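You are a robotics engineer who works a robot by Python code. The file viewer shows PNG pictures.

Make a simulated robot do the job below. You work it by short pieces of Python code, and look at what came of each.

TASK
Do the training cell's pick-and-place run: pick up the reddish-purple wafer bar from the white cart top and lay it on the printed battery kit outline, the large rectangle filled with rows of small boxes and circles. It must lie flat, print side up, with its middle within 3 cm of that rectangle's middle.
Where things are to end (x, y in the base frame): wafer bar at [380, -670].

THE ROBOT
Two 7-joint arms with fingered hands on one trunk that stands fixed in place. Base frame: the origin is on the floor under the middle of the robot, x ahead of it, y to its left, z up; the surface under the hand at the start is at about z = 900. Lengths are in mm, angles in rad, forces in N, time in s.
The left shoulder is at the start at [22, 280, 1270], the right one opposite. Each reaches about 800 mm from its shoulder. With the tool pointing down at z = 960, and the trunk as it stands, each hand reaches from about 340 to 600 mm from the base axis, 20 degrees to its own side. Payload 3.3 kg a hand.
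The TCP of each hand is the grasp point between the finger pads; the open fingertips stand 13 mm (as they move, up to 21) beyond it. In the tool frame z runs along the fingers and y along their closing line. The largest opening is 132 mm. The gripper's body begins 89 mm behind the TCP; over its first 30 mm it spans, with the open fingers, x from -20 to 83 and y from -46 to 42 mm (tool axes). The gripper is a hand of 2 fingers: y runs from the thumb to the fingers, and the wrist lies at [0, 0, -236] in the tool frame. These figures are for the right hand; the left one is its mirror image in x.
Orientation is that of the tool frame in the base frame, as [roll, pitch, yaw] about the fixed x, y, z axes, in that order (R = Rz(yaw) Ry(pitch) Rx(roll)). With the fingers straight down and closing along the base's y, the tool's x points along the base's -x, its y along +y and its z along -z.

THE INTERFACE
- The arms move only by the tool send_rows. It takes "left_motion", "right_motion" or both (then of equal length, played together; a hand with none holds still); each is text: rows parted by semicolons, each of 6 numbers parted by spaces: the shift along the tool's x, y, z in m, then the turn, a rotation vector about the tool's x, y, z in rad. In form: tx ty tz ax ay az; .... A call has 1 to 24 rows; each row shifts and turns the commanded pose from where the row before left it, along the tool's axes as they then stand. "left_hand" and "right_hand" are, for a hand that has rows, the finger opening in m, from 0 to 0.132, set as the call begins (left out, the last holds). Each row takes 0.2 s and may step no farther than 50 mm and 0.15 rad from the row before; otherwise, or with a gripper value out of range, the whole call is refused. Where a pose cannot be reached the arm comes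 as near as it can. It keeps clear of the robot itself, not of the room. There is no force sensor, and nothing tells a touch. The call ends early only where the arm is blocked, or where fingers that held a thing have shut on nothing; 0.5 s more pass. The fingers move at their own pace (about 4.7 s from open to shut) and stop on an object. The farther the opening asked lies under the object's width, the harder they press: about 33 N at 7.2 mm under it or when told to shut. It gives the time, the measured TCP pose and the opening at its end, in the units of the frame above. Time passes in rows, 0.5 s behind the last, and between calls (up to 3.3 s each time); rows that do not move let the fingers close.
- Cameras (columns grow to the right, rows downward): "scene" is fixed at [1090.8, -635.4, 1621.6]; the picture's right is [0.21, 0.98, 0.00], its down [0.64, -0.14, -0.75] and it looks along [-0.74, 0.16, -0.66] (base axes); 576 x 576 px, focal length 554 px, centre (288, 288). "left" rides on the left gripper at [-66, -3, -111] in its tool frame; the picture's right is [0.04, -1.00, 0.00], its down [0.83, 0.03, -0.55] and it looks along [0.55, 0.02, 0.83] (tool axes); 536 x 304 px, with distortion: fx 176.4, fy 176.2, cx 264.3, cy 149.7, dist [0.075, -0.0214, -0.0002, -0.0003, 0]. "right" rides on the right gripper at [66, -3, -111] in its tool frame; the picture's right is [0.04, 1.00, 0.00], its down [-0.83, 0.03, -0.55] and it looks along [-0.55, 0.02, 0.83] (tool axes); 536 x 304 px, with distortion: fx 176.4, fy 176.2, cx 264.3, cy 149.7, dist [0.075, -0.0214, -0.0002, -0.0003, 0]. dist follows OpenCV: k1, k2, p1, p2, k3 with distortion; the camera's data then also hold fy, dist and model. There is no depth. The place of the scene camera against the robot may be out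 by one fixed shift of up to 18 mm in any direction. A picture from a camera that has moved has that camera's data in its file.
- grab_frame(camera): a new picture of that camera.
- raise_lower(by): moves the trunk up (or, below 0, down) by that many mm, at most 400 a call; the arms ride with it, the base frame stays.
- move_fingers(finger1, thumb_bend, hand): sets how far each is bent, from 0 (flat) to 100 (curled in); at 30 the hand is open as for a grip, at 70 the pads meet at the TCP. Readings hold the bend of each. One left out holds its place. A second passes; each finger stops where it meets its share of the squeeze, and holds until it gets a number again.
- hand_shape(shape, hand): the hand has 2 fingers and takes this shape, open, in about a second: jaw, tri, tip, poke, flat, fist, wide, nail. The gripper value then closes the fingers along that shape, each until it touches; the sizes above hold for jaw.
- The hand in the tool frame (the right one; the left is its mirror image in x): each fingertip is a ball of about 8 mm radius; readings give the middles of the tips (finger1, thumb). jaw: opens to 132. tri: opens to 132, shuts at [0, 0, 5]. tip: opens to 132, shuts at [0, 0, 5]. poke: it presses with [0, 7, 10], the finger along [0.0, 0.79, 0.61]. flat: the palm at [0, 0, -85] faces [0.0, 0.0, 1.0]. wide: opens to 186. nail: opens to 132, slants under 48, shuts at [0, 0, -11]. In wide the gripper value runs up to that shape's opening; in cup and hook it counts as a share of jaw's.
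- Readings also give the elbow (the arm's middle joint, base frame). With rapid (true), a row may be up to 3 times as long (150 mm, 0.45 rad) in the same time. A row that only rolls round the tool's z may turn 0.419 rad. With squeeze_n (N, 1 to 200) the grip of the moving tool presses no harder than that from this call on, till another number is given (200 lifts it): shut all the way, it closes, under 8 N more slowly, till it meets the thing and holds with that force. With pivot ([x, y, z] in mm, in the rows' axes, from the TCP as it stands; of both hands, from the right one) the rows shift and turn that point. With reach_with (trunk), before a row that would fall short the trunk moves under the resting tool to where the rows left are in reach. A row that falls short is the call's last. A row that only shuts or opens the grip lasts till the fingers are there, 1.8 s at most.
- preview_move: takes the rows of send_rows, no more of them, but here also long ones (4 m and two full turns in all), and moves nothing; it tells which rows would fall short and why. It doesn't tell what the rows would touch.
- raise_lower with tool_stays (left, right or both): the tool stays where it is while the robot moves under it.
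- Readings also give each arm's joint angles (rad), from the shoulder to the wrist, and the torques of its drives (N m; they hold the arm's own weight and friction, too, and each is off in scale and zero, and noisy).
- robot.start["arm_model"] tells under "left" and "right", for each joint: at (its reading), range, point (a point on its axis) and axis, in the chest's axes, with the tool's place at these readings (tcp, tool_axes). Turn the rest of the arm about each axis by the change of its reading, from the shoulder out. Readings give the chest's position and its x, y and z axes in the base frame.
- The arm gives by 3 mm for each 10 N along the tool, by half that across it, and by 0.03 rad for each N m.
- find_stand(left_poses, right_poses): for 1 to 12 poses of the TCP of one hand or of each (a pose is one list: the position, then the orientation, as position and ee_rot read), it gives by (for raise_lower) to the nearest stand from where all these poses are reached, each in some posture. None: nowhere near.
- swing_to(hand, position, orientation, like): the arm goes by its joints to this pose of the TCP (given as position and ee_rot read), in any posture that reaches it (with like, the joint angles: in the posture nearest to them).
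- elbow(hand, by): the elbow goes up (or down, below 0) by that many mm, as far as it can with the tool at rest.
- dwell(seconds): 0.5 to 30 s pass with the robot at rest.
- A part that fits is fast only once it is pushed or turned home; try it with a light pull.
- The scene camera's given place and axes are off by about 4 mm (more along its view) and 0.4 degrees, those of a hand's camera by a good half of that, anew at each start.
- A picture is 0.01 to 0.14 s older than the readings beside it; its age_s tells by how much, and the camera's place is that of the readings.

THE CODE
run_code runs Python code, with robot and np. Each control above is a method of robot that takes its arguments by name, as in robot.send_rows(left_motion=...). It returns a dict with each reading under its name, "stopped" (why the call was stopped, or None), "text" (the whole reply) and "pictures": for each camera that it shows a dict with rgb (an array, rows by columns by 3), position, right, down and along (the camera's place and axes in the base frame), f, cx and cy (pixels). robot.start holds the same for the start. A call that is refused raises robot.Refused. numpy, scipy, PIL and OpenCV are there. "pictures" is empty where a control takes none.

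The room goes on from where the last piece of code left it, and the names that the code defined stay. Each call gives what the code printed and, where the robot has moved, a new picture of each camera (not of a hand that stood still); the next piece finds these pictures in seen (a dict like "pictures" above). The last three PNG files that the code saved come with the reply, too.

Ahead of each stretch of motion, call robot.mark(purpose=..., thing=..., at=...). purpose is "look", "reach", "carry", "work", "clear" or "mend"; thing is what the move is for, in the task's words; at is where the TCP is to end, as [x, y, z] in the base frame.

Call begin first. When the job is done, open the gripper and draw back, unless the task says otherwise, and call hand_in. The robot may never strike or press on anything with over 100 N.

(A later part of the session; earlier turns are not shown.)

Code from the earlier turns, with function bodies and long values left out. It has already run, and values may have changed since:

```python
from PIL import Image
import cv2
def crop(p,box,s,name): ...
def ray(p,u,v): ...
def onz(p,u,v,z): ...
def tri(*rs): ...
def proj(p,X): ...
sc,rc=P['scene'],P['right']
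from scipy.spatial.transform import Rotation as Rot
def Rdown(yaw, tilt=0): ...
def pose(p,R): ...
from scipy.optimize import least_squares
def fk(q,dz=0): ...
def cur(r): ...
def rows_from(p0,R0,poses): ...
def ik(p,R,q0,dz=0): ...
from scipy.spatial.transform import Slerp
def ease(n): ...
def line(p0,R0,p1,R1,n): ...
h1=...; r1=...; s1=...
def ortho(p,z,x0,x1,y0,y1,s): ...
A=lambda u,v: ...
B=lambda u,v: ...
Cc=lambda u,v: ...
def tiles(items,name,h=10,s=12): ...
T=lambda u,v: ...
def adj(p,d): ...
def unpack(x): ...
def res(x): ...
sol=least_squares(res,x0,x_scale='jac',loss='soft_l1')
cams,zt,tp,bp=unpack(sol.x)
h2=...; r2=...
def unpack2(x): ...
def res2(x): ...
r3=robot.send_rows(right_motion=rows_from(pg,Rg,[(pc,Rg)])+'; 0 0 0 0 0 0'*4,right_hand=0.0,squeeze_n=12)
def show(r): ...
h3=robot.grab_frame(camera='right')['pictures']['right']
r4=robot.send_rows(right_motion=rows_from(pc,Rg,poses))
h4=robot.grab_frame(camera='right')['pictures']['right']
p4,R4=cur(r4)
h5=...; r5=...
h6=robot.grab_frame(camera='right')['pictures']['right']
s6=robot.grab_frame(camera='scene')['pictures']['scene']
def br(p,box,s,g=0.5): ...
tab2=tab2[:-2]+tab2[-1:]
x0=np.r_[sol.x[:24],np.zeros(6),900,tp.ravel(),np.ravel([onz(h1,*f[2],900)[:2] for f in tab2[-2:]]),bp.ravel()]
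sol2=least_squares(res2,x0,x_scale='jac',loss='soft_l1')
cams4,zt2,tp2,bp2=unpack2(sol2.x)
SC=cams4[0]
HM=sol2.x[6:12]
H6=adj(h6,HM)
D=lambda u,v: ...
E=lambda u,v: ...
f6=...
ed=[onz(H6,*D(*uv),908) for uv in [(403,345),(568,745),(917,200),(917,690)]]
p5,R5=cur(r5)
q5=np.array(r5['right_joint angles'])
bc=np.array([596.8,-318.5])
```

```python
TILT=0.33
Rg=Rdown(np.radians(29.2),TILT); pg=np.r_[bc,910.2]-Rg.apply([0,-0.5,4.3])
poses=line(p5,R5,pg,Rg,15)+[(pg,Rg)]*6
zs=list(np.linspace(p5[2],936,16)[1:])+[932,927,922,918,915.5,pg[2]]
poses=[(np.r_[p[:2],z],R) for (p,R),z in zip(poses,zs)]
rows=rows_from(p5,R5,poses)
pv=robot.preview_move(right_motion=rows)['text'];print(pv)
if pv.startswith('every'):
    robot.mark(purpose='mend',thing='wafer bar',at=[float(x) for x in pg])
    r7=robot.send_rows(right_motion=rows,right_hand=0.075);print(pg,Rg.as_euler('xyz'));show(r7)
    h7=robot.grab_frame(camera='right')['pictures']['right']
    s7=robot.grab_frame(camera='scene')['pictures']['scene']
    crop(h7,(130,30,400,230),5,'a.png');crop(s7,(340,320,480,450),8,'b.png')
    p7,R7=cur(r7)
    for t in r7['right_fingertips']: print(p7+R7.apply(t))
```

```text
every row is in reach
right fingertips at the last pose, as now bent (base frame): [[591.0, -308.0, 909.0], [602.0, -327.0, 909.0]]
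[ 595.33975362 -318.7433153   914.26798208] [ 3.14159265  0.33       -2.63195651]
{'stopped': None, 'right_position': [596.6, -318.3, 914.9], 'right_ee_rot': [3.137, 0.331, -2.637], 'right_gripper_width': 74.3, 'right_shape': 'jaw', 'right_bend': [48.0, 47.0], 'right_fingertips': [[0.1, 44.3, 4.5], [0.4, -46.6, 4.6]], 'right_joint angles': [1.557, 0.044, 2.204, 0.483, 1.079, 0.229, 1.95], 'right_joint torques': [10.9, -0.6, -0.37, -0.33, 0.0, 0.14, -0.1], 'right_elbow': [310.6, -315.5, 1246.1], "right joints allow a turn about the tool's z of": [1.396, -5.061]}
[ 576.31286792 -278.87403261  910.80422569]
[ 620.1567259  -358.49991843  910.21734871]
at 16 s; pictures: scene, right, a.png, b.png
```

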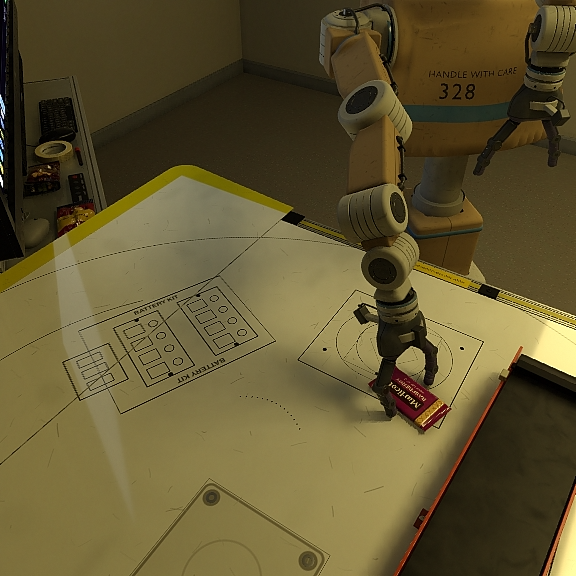

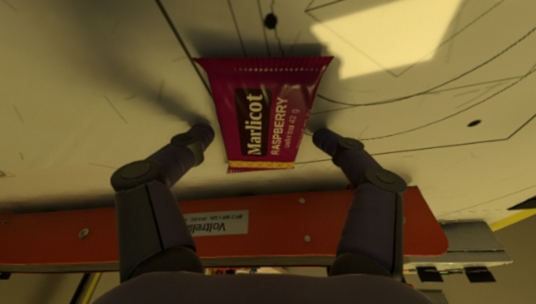

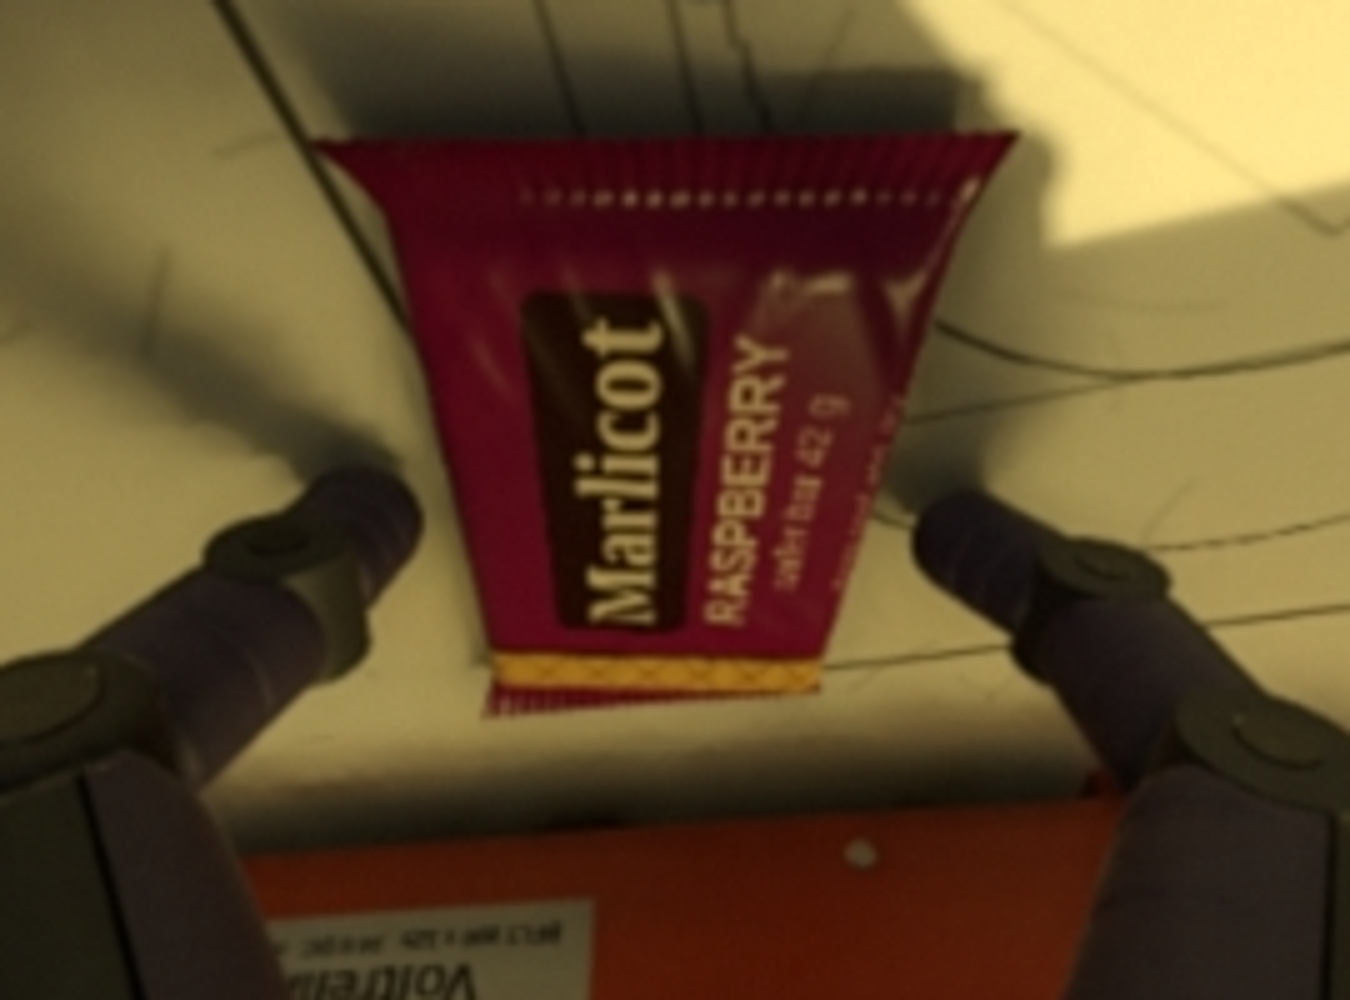

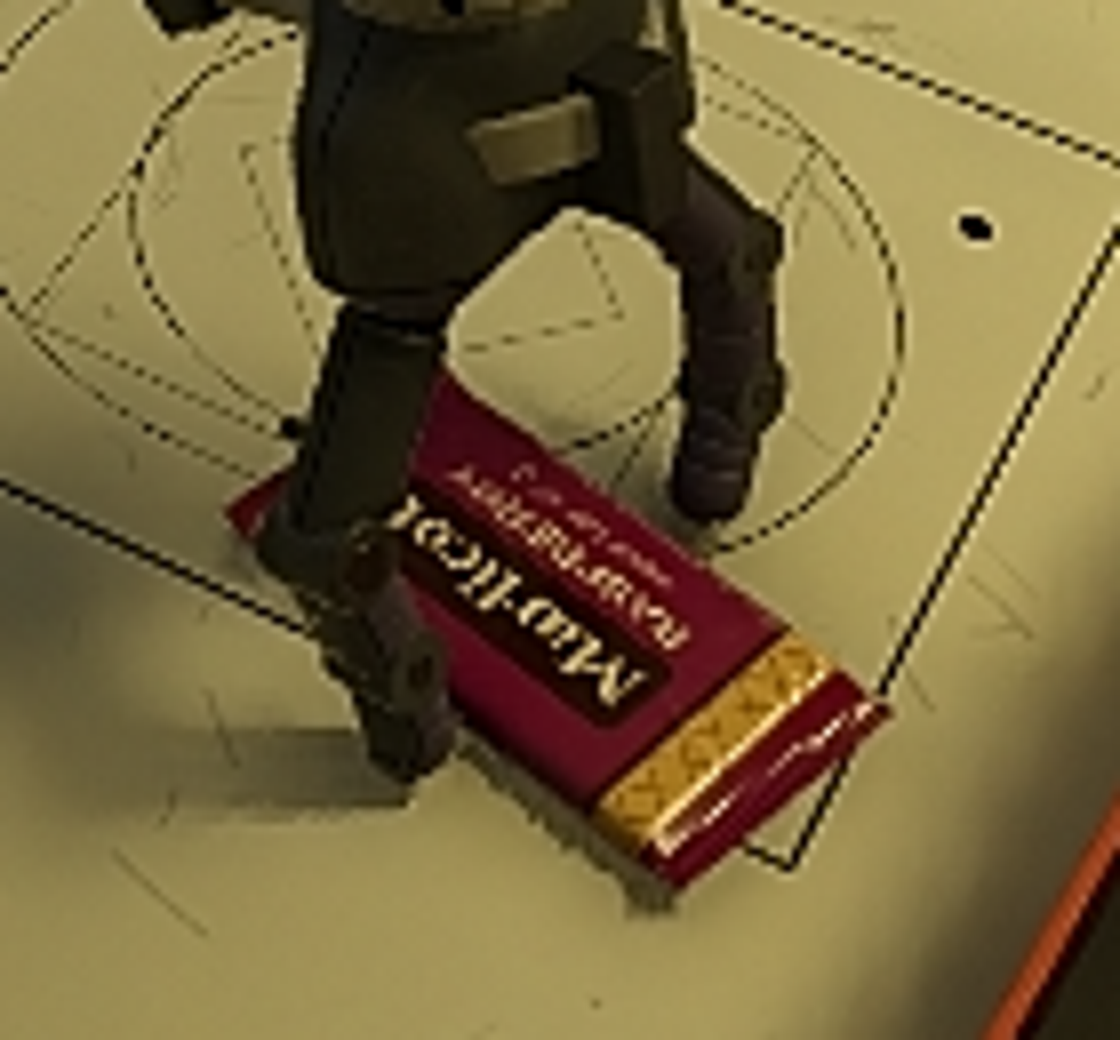

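```python
robot.mark(purpose='mend',thing='wafer bar',at=[float(x) for x in pg])
r8=robot.send_rows(right_motion='; '.join(['0 0 0 0 0 0']*4),right_hand=0.0,squeeze_n=5);show(r8);print(r7['time_s'],r8['time_s'])
h8=robot.grab_frame(camera='right')['pictures']['right']
s8=robot.grab_frame(camera='scene')['pictures']['scene']
h8b=robot.grab_frame(camera='right')['pictures']['right']
Image.fromarray(np.vstack([br(p,(170,110,370,170),8) for p in (h7,h8,h8b)])).save('c.png');crop(s8,(340,320,480,450),8,'b.png')
```

```text
{'stopped': None, 'right_position': [597.1, -318.4, 914.8], 'right_ee_rot': [3.139, 0.332, -2.636], 'right_gripper_width': 60.2, 'right_shape': 'jaw', 'right_bend': [52.0, 52.0], 'right_fingertips': [[0.3, 38.6, 4.8], [0.4, -38.1, 3.3]], 'right_joint angles': [1.557, 0.042, 2.201, 0.487, 1.077, 0.225, 1.95], 'right_joint torques': [11.2, -0.74, -0.57, -0.43, -0.09, -0.02, -0.06], 'right_elbow': [313.0, -312.2, 1245.9], "right joints allow a turn about the tool's z of": [1.396, -5.061]}
16.1 17.9
at 18 s; pictures: scene, right, c.png, b.png
```

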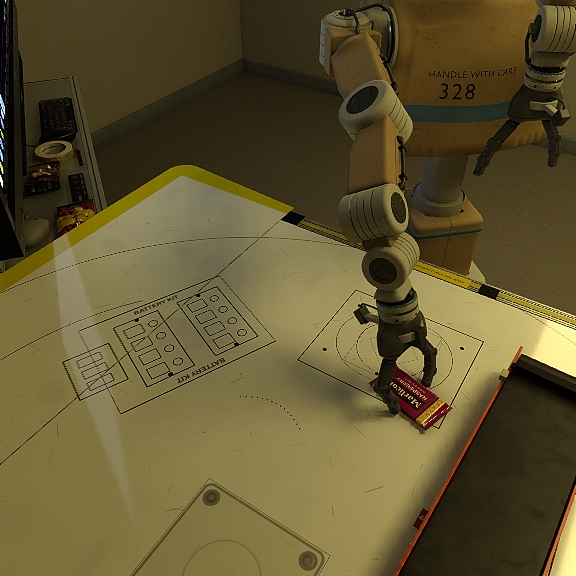

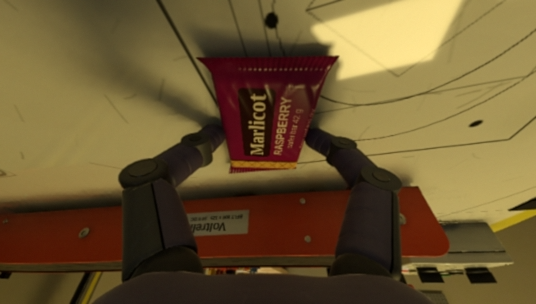

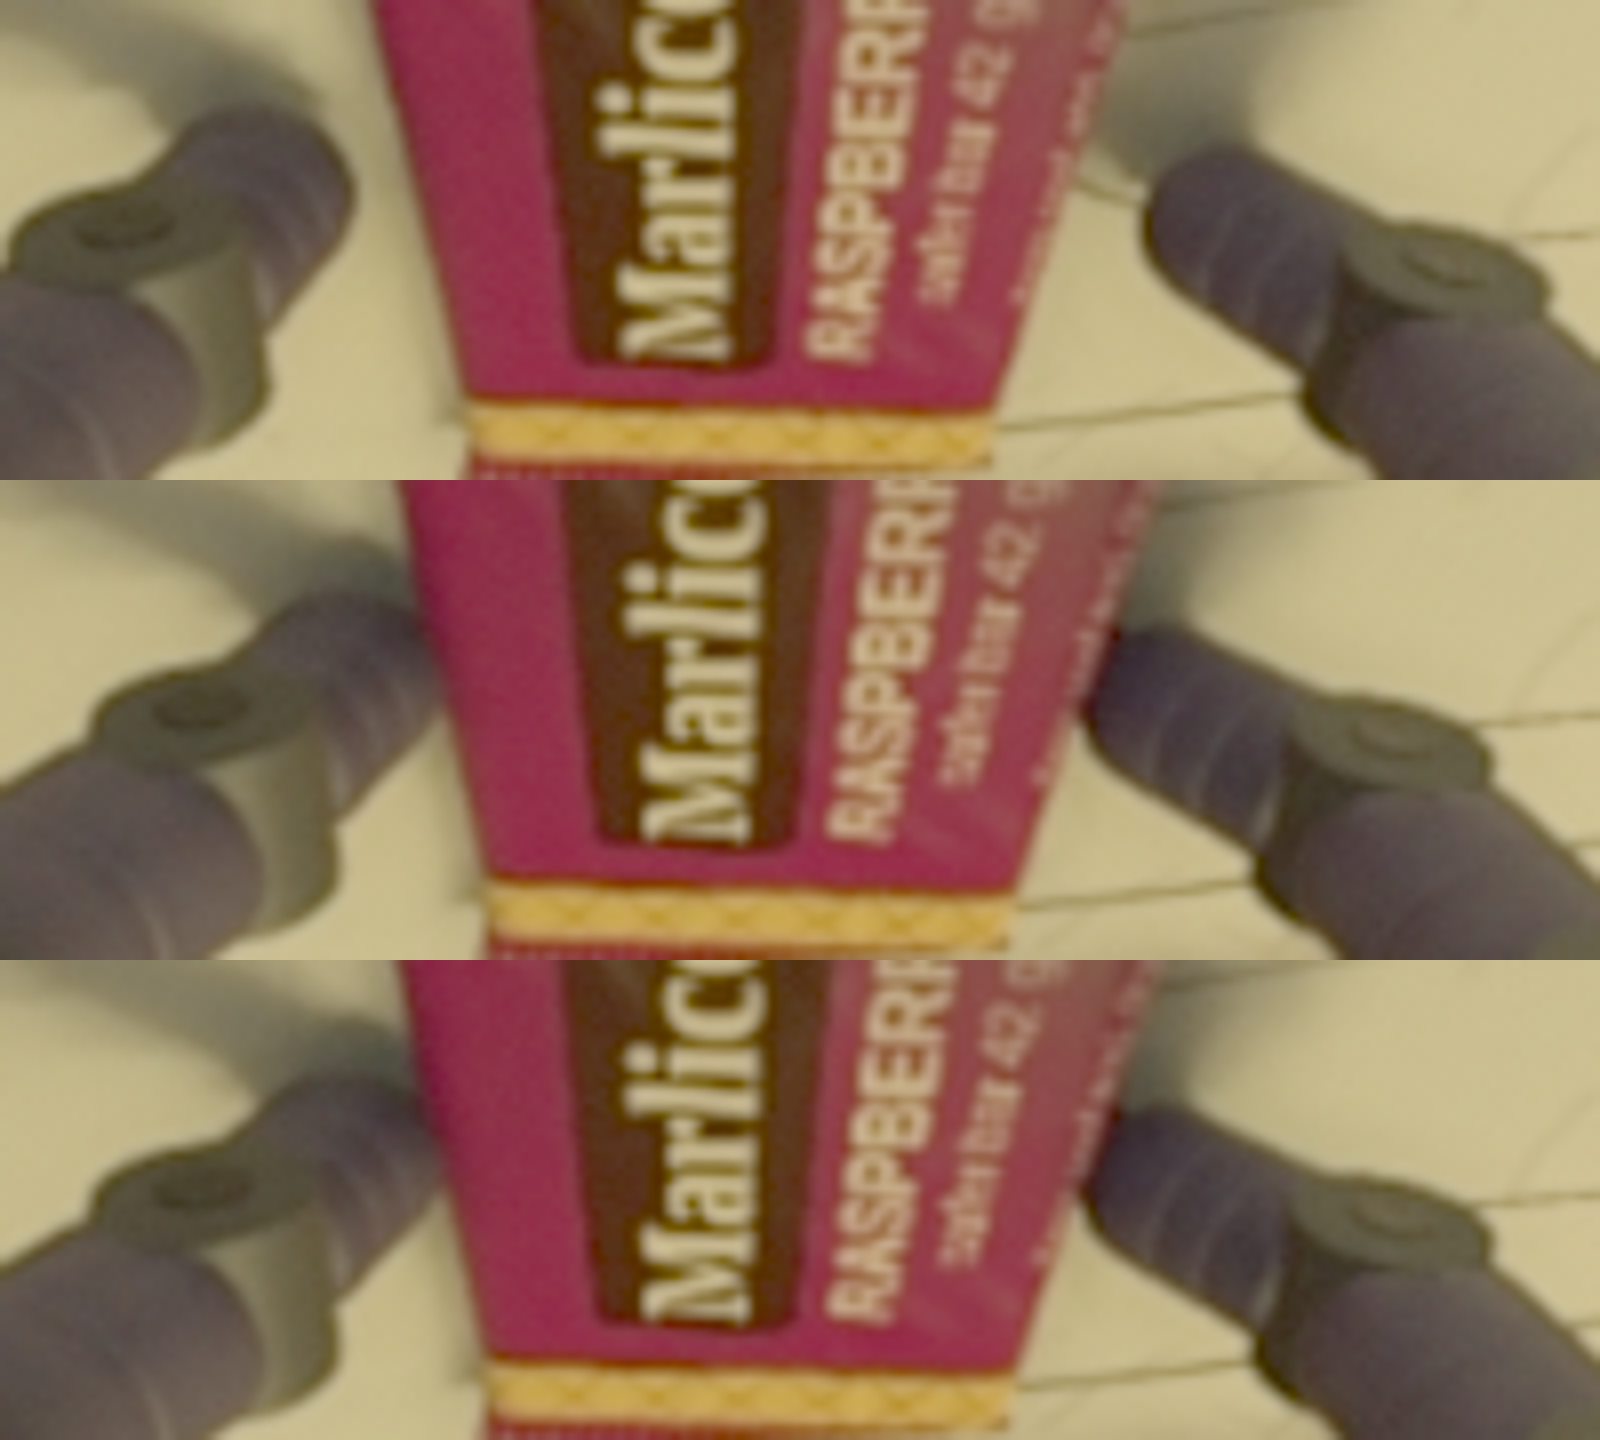

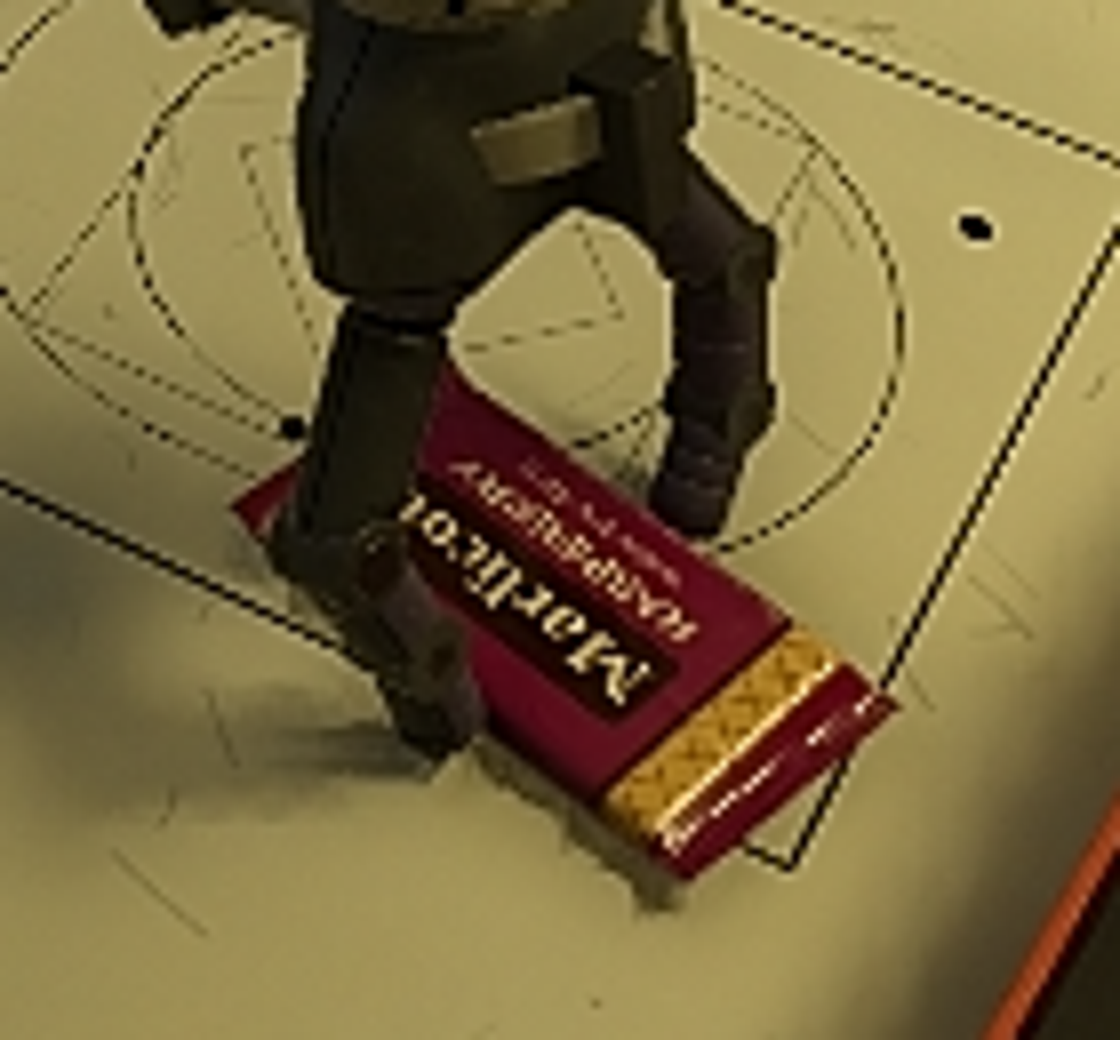

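```python
Rp=Rdown(np.radians(0),TILT)
pp=np.array([378.0,-671,0])-Rp.apply([0,0.3,4.3]);pp[2]=pg[2]
e=[0,0]+list(ease(20))+[1,1]
dz=[2,7,13,19,23]+[25]*12+[24,22,18,13,7.5,3,0]
sl=Slerp([0,1],Rot.concatenate([Rg,Rp]))
poses=[(pg+(pp-pg)*s+[0,0,z],sl(s)) for s,z in zip(e,dz)];print(len(e),len(dz))
rows=rows_from(pg,Rg,poses)
pv=robot.preview_move(right_motion=rows)['text'];print(pv)
if pv.startswith('every'):
    robot.mark(purpose='carry',thing='wafer bar',at=[float(x) for x in pp])
    r9=robot.send_rows(right_motion=rows,squeeze_n=5);print(pp);show(r9)
    h9=robot.grab_frame(camera='right')['pictures']['right']
    s9=robot.grab_frame(camera='scene')['pictures']['scene']
    crop(h9,(130,30,400,230),5,'a.png');crop(s9,(70,250,290,430),5,'b.png')
```

```text
24 24
every row is in reach
right fingertips at the last pose, as now bent (base frame): [[379.0, -633.0, 908.0], [378.0, -709.0, 909.0]]
[ 376.60661498 -671.3         914.26798208]
{'stopped': None, 'right_position': [377.7, -672.0, 914.1], 'right_ee_rot': [-3.14, 0.328, -3.138], 'right_gripper_width': 60.1, 'right_shape': 'jaw', 'right_bend': [52.0, 52.0], 'right_fingertips': [[-0.2, 38.2, 4.1], [-0.4, -38.2, 5.2]], 'right_joint angles': [1.649, 0.67, 2.011, 0.911, 1.229, 0.0, 1.51], 'right_joint torques': [6.79, -1.45, -1.42, 0.17, 0.1, 0.18, -0.07], 'right_elbow': [235.9, -482.4, 1264.4], "right joints allow a turn about the tool's z of": [1.92, -6.283]}
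at 23 s; pictures: scene, right, a.png, b.png
```

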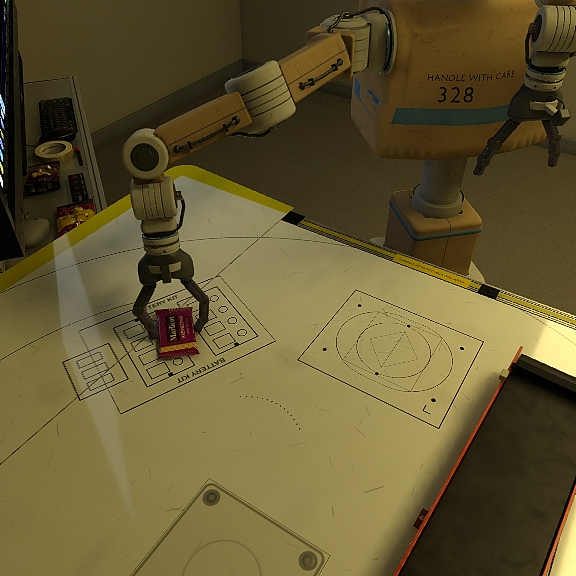

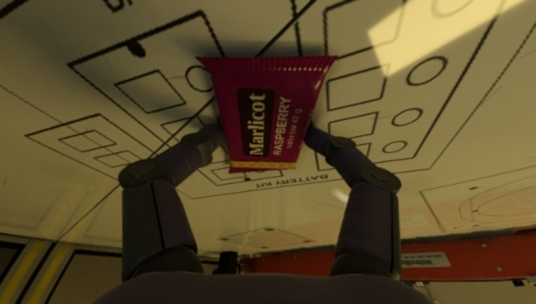

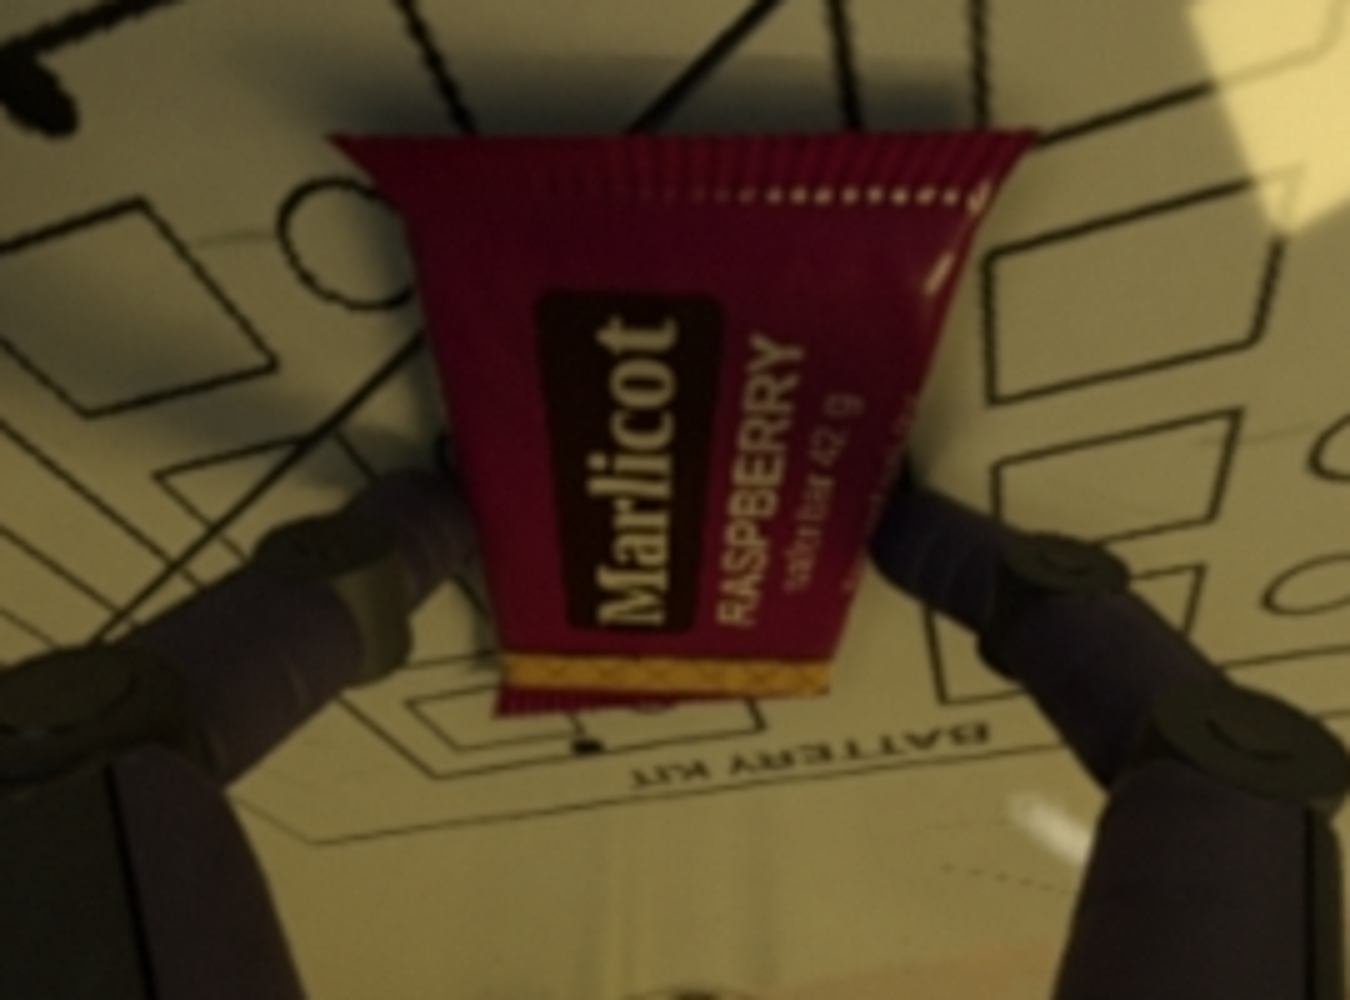

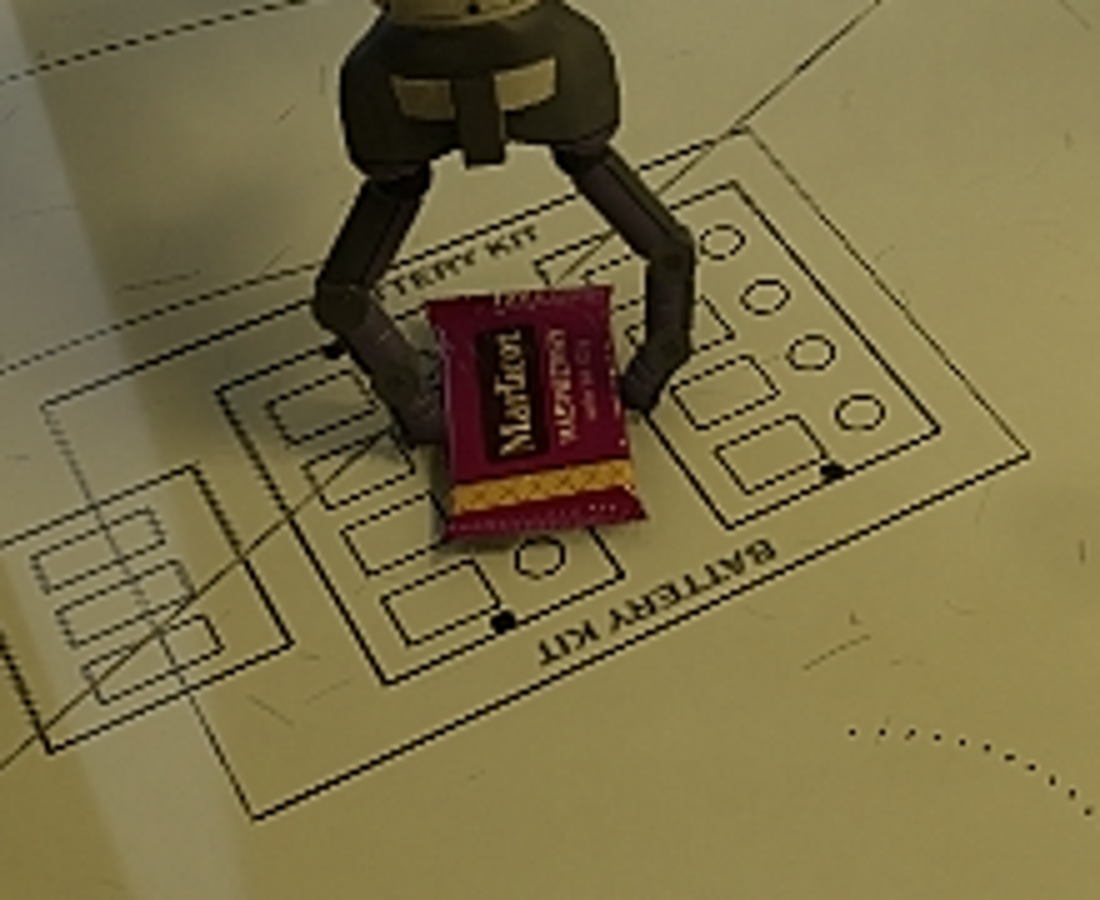

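```python
pu=pp+[-30,20,130]
poses=[(pp,Rp)]*2+[(pp+[0,0,0.5],Rp)]+line(pp+[0,0,0.5],Rp,pu,Rp,9)
rows=rows_from(pp,Rp,poses)
pv=robot.preview_move(right_motion=rows)['text'];print(pv)
if pv.startswith('every'):
    robot.mark(purpose='clear',thing='wafer bar',at=[float(x) for x in pu])
    r10=robot.send_rows(right_motion=rows,right_hand=0.132);show(r10)
    h10=robot.grab_frame(camera='right')['pictures']['right']
    s10=robot.grab_frame(camera='scene')['pictures']['scene']
    crop(s10,(70,250,290,430),5,'b.png')
    ims=[ortho(p,908,270,490,-780,-560,3) for p in (dict(SC,rgb=s10['rgb']),adj(h10,HM))]
    Image.fromarray(np.hstack(ims)).save('a.png')
    for im in ims:
        f=im.astype(float);m=((f[...,0]>2.2*f[...,1])&(f[...,0]>45)).astype(np.uint8)
        m=cv2.morphologyEx(m,cv2.MORPH_OPEN,np.ones((5,5)))
        (u,v),(w,h),a=cv2.minAreaRect(cv2.findNonZero(m));print(270+v/3,-780+u/3,w/3,h/3,a)
    print('rectangle middle',np.mean([onz(SC,40+u/4,250+v/4,zt2) for u,v in [(153,325),(718,101),(944,364),(324,656)]],0))
```

```text
every row is in reach
right fingertips at the last pose, as now bent (base frame): [[348.0, -613.0, 1039.0], [349.0, -689.0, 1038.0]]
{'stopped': None, 'right_position': [347.1, -651.5, 1043.3], 'right_ee_rot': [-3.138, 0.328, -3.138], 'right_gripper_width': 131.8, 'right_shape': 'jaw', 'right_bend': [30.0, 25.0], 'right_fingertips': [[-0.9, 74.5, 5.4], [-0.2, -74.8, 4.3]], 'right_joint angles': [2.178, 0.531, 1.857, 1.37, 1.196, 0.305, 1.211], 'right_joint torques': [7.2, -7.42, -2.23, -1.05, 0.19, -0.31, -0.03], 'right_elbow': [223.1, -452.7, 1392.6], "right joints allow a turn about the tool's z of": [2.443, -4.363]}
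374.3639424641927 -671.6475016276041 124.38927205403645 65.20443216959636 88.93579864501953
375.3916015625 -671.1183675130209 112.76388549804688 67.41998799641927 88.01261901855469
rectangle middle [ 376.86502883 -671.9991268   899.34102826]
at 27 s; pictures: scene, right, b.png, a.png
```

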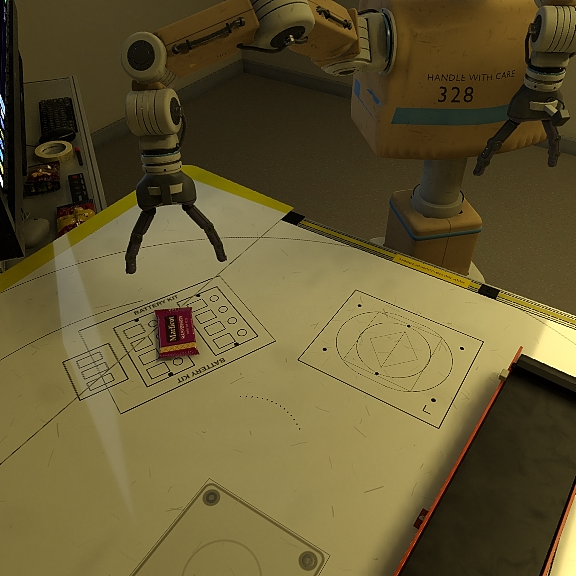

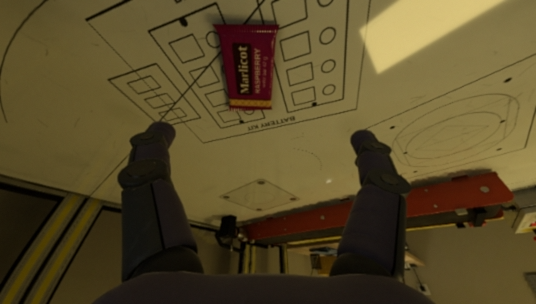

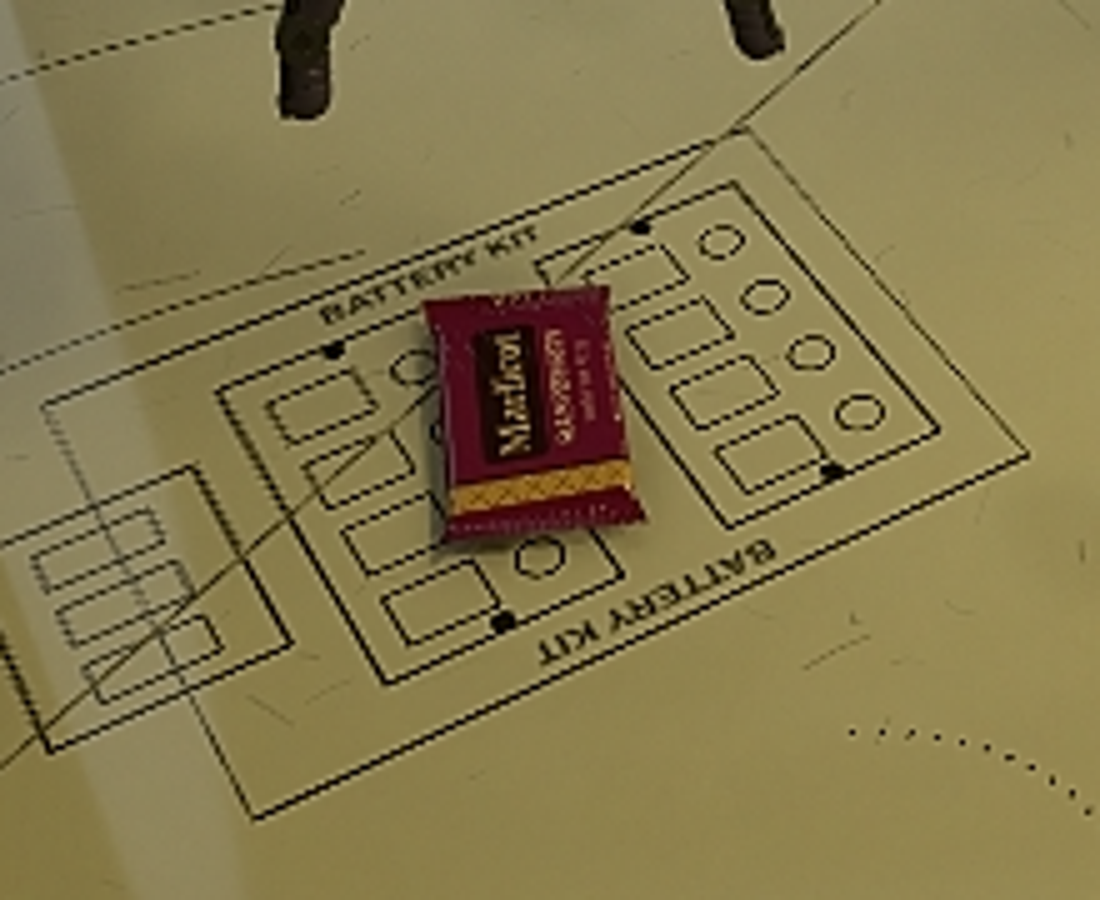

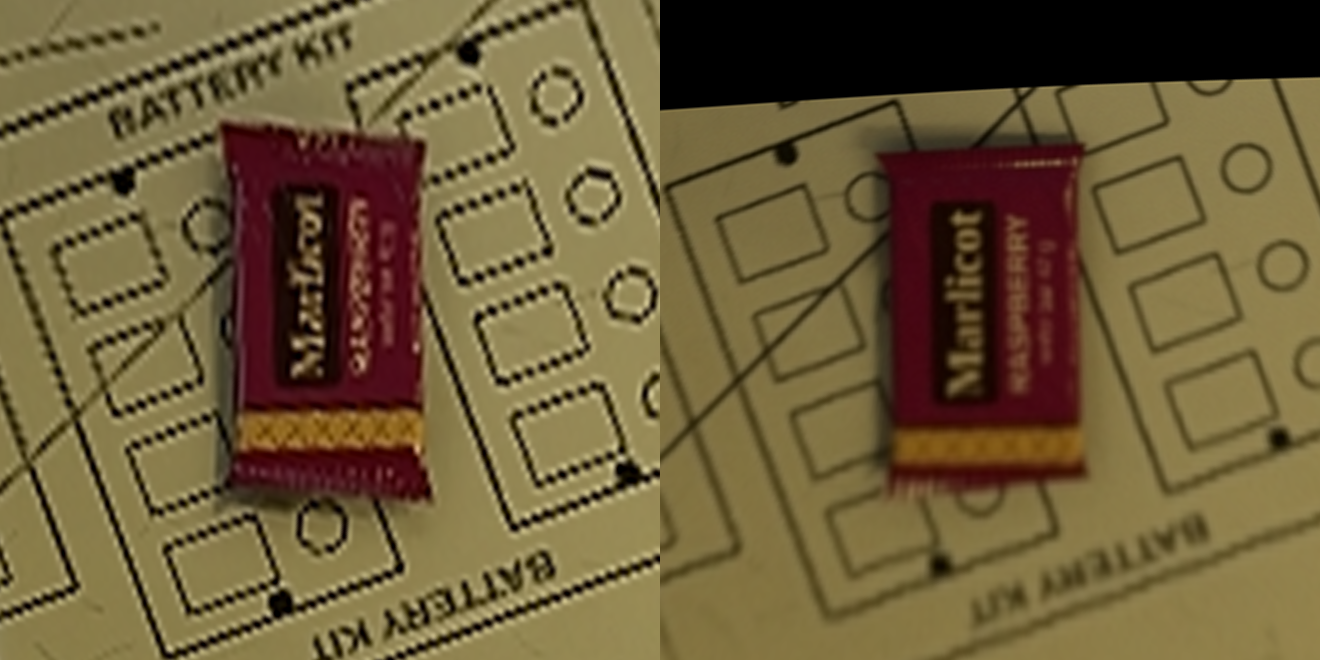

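Request:
hand_in()

```text
Handed in.
```

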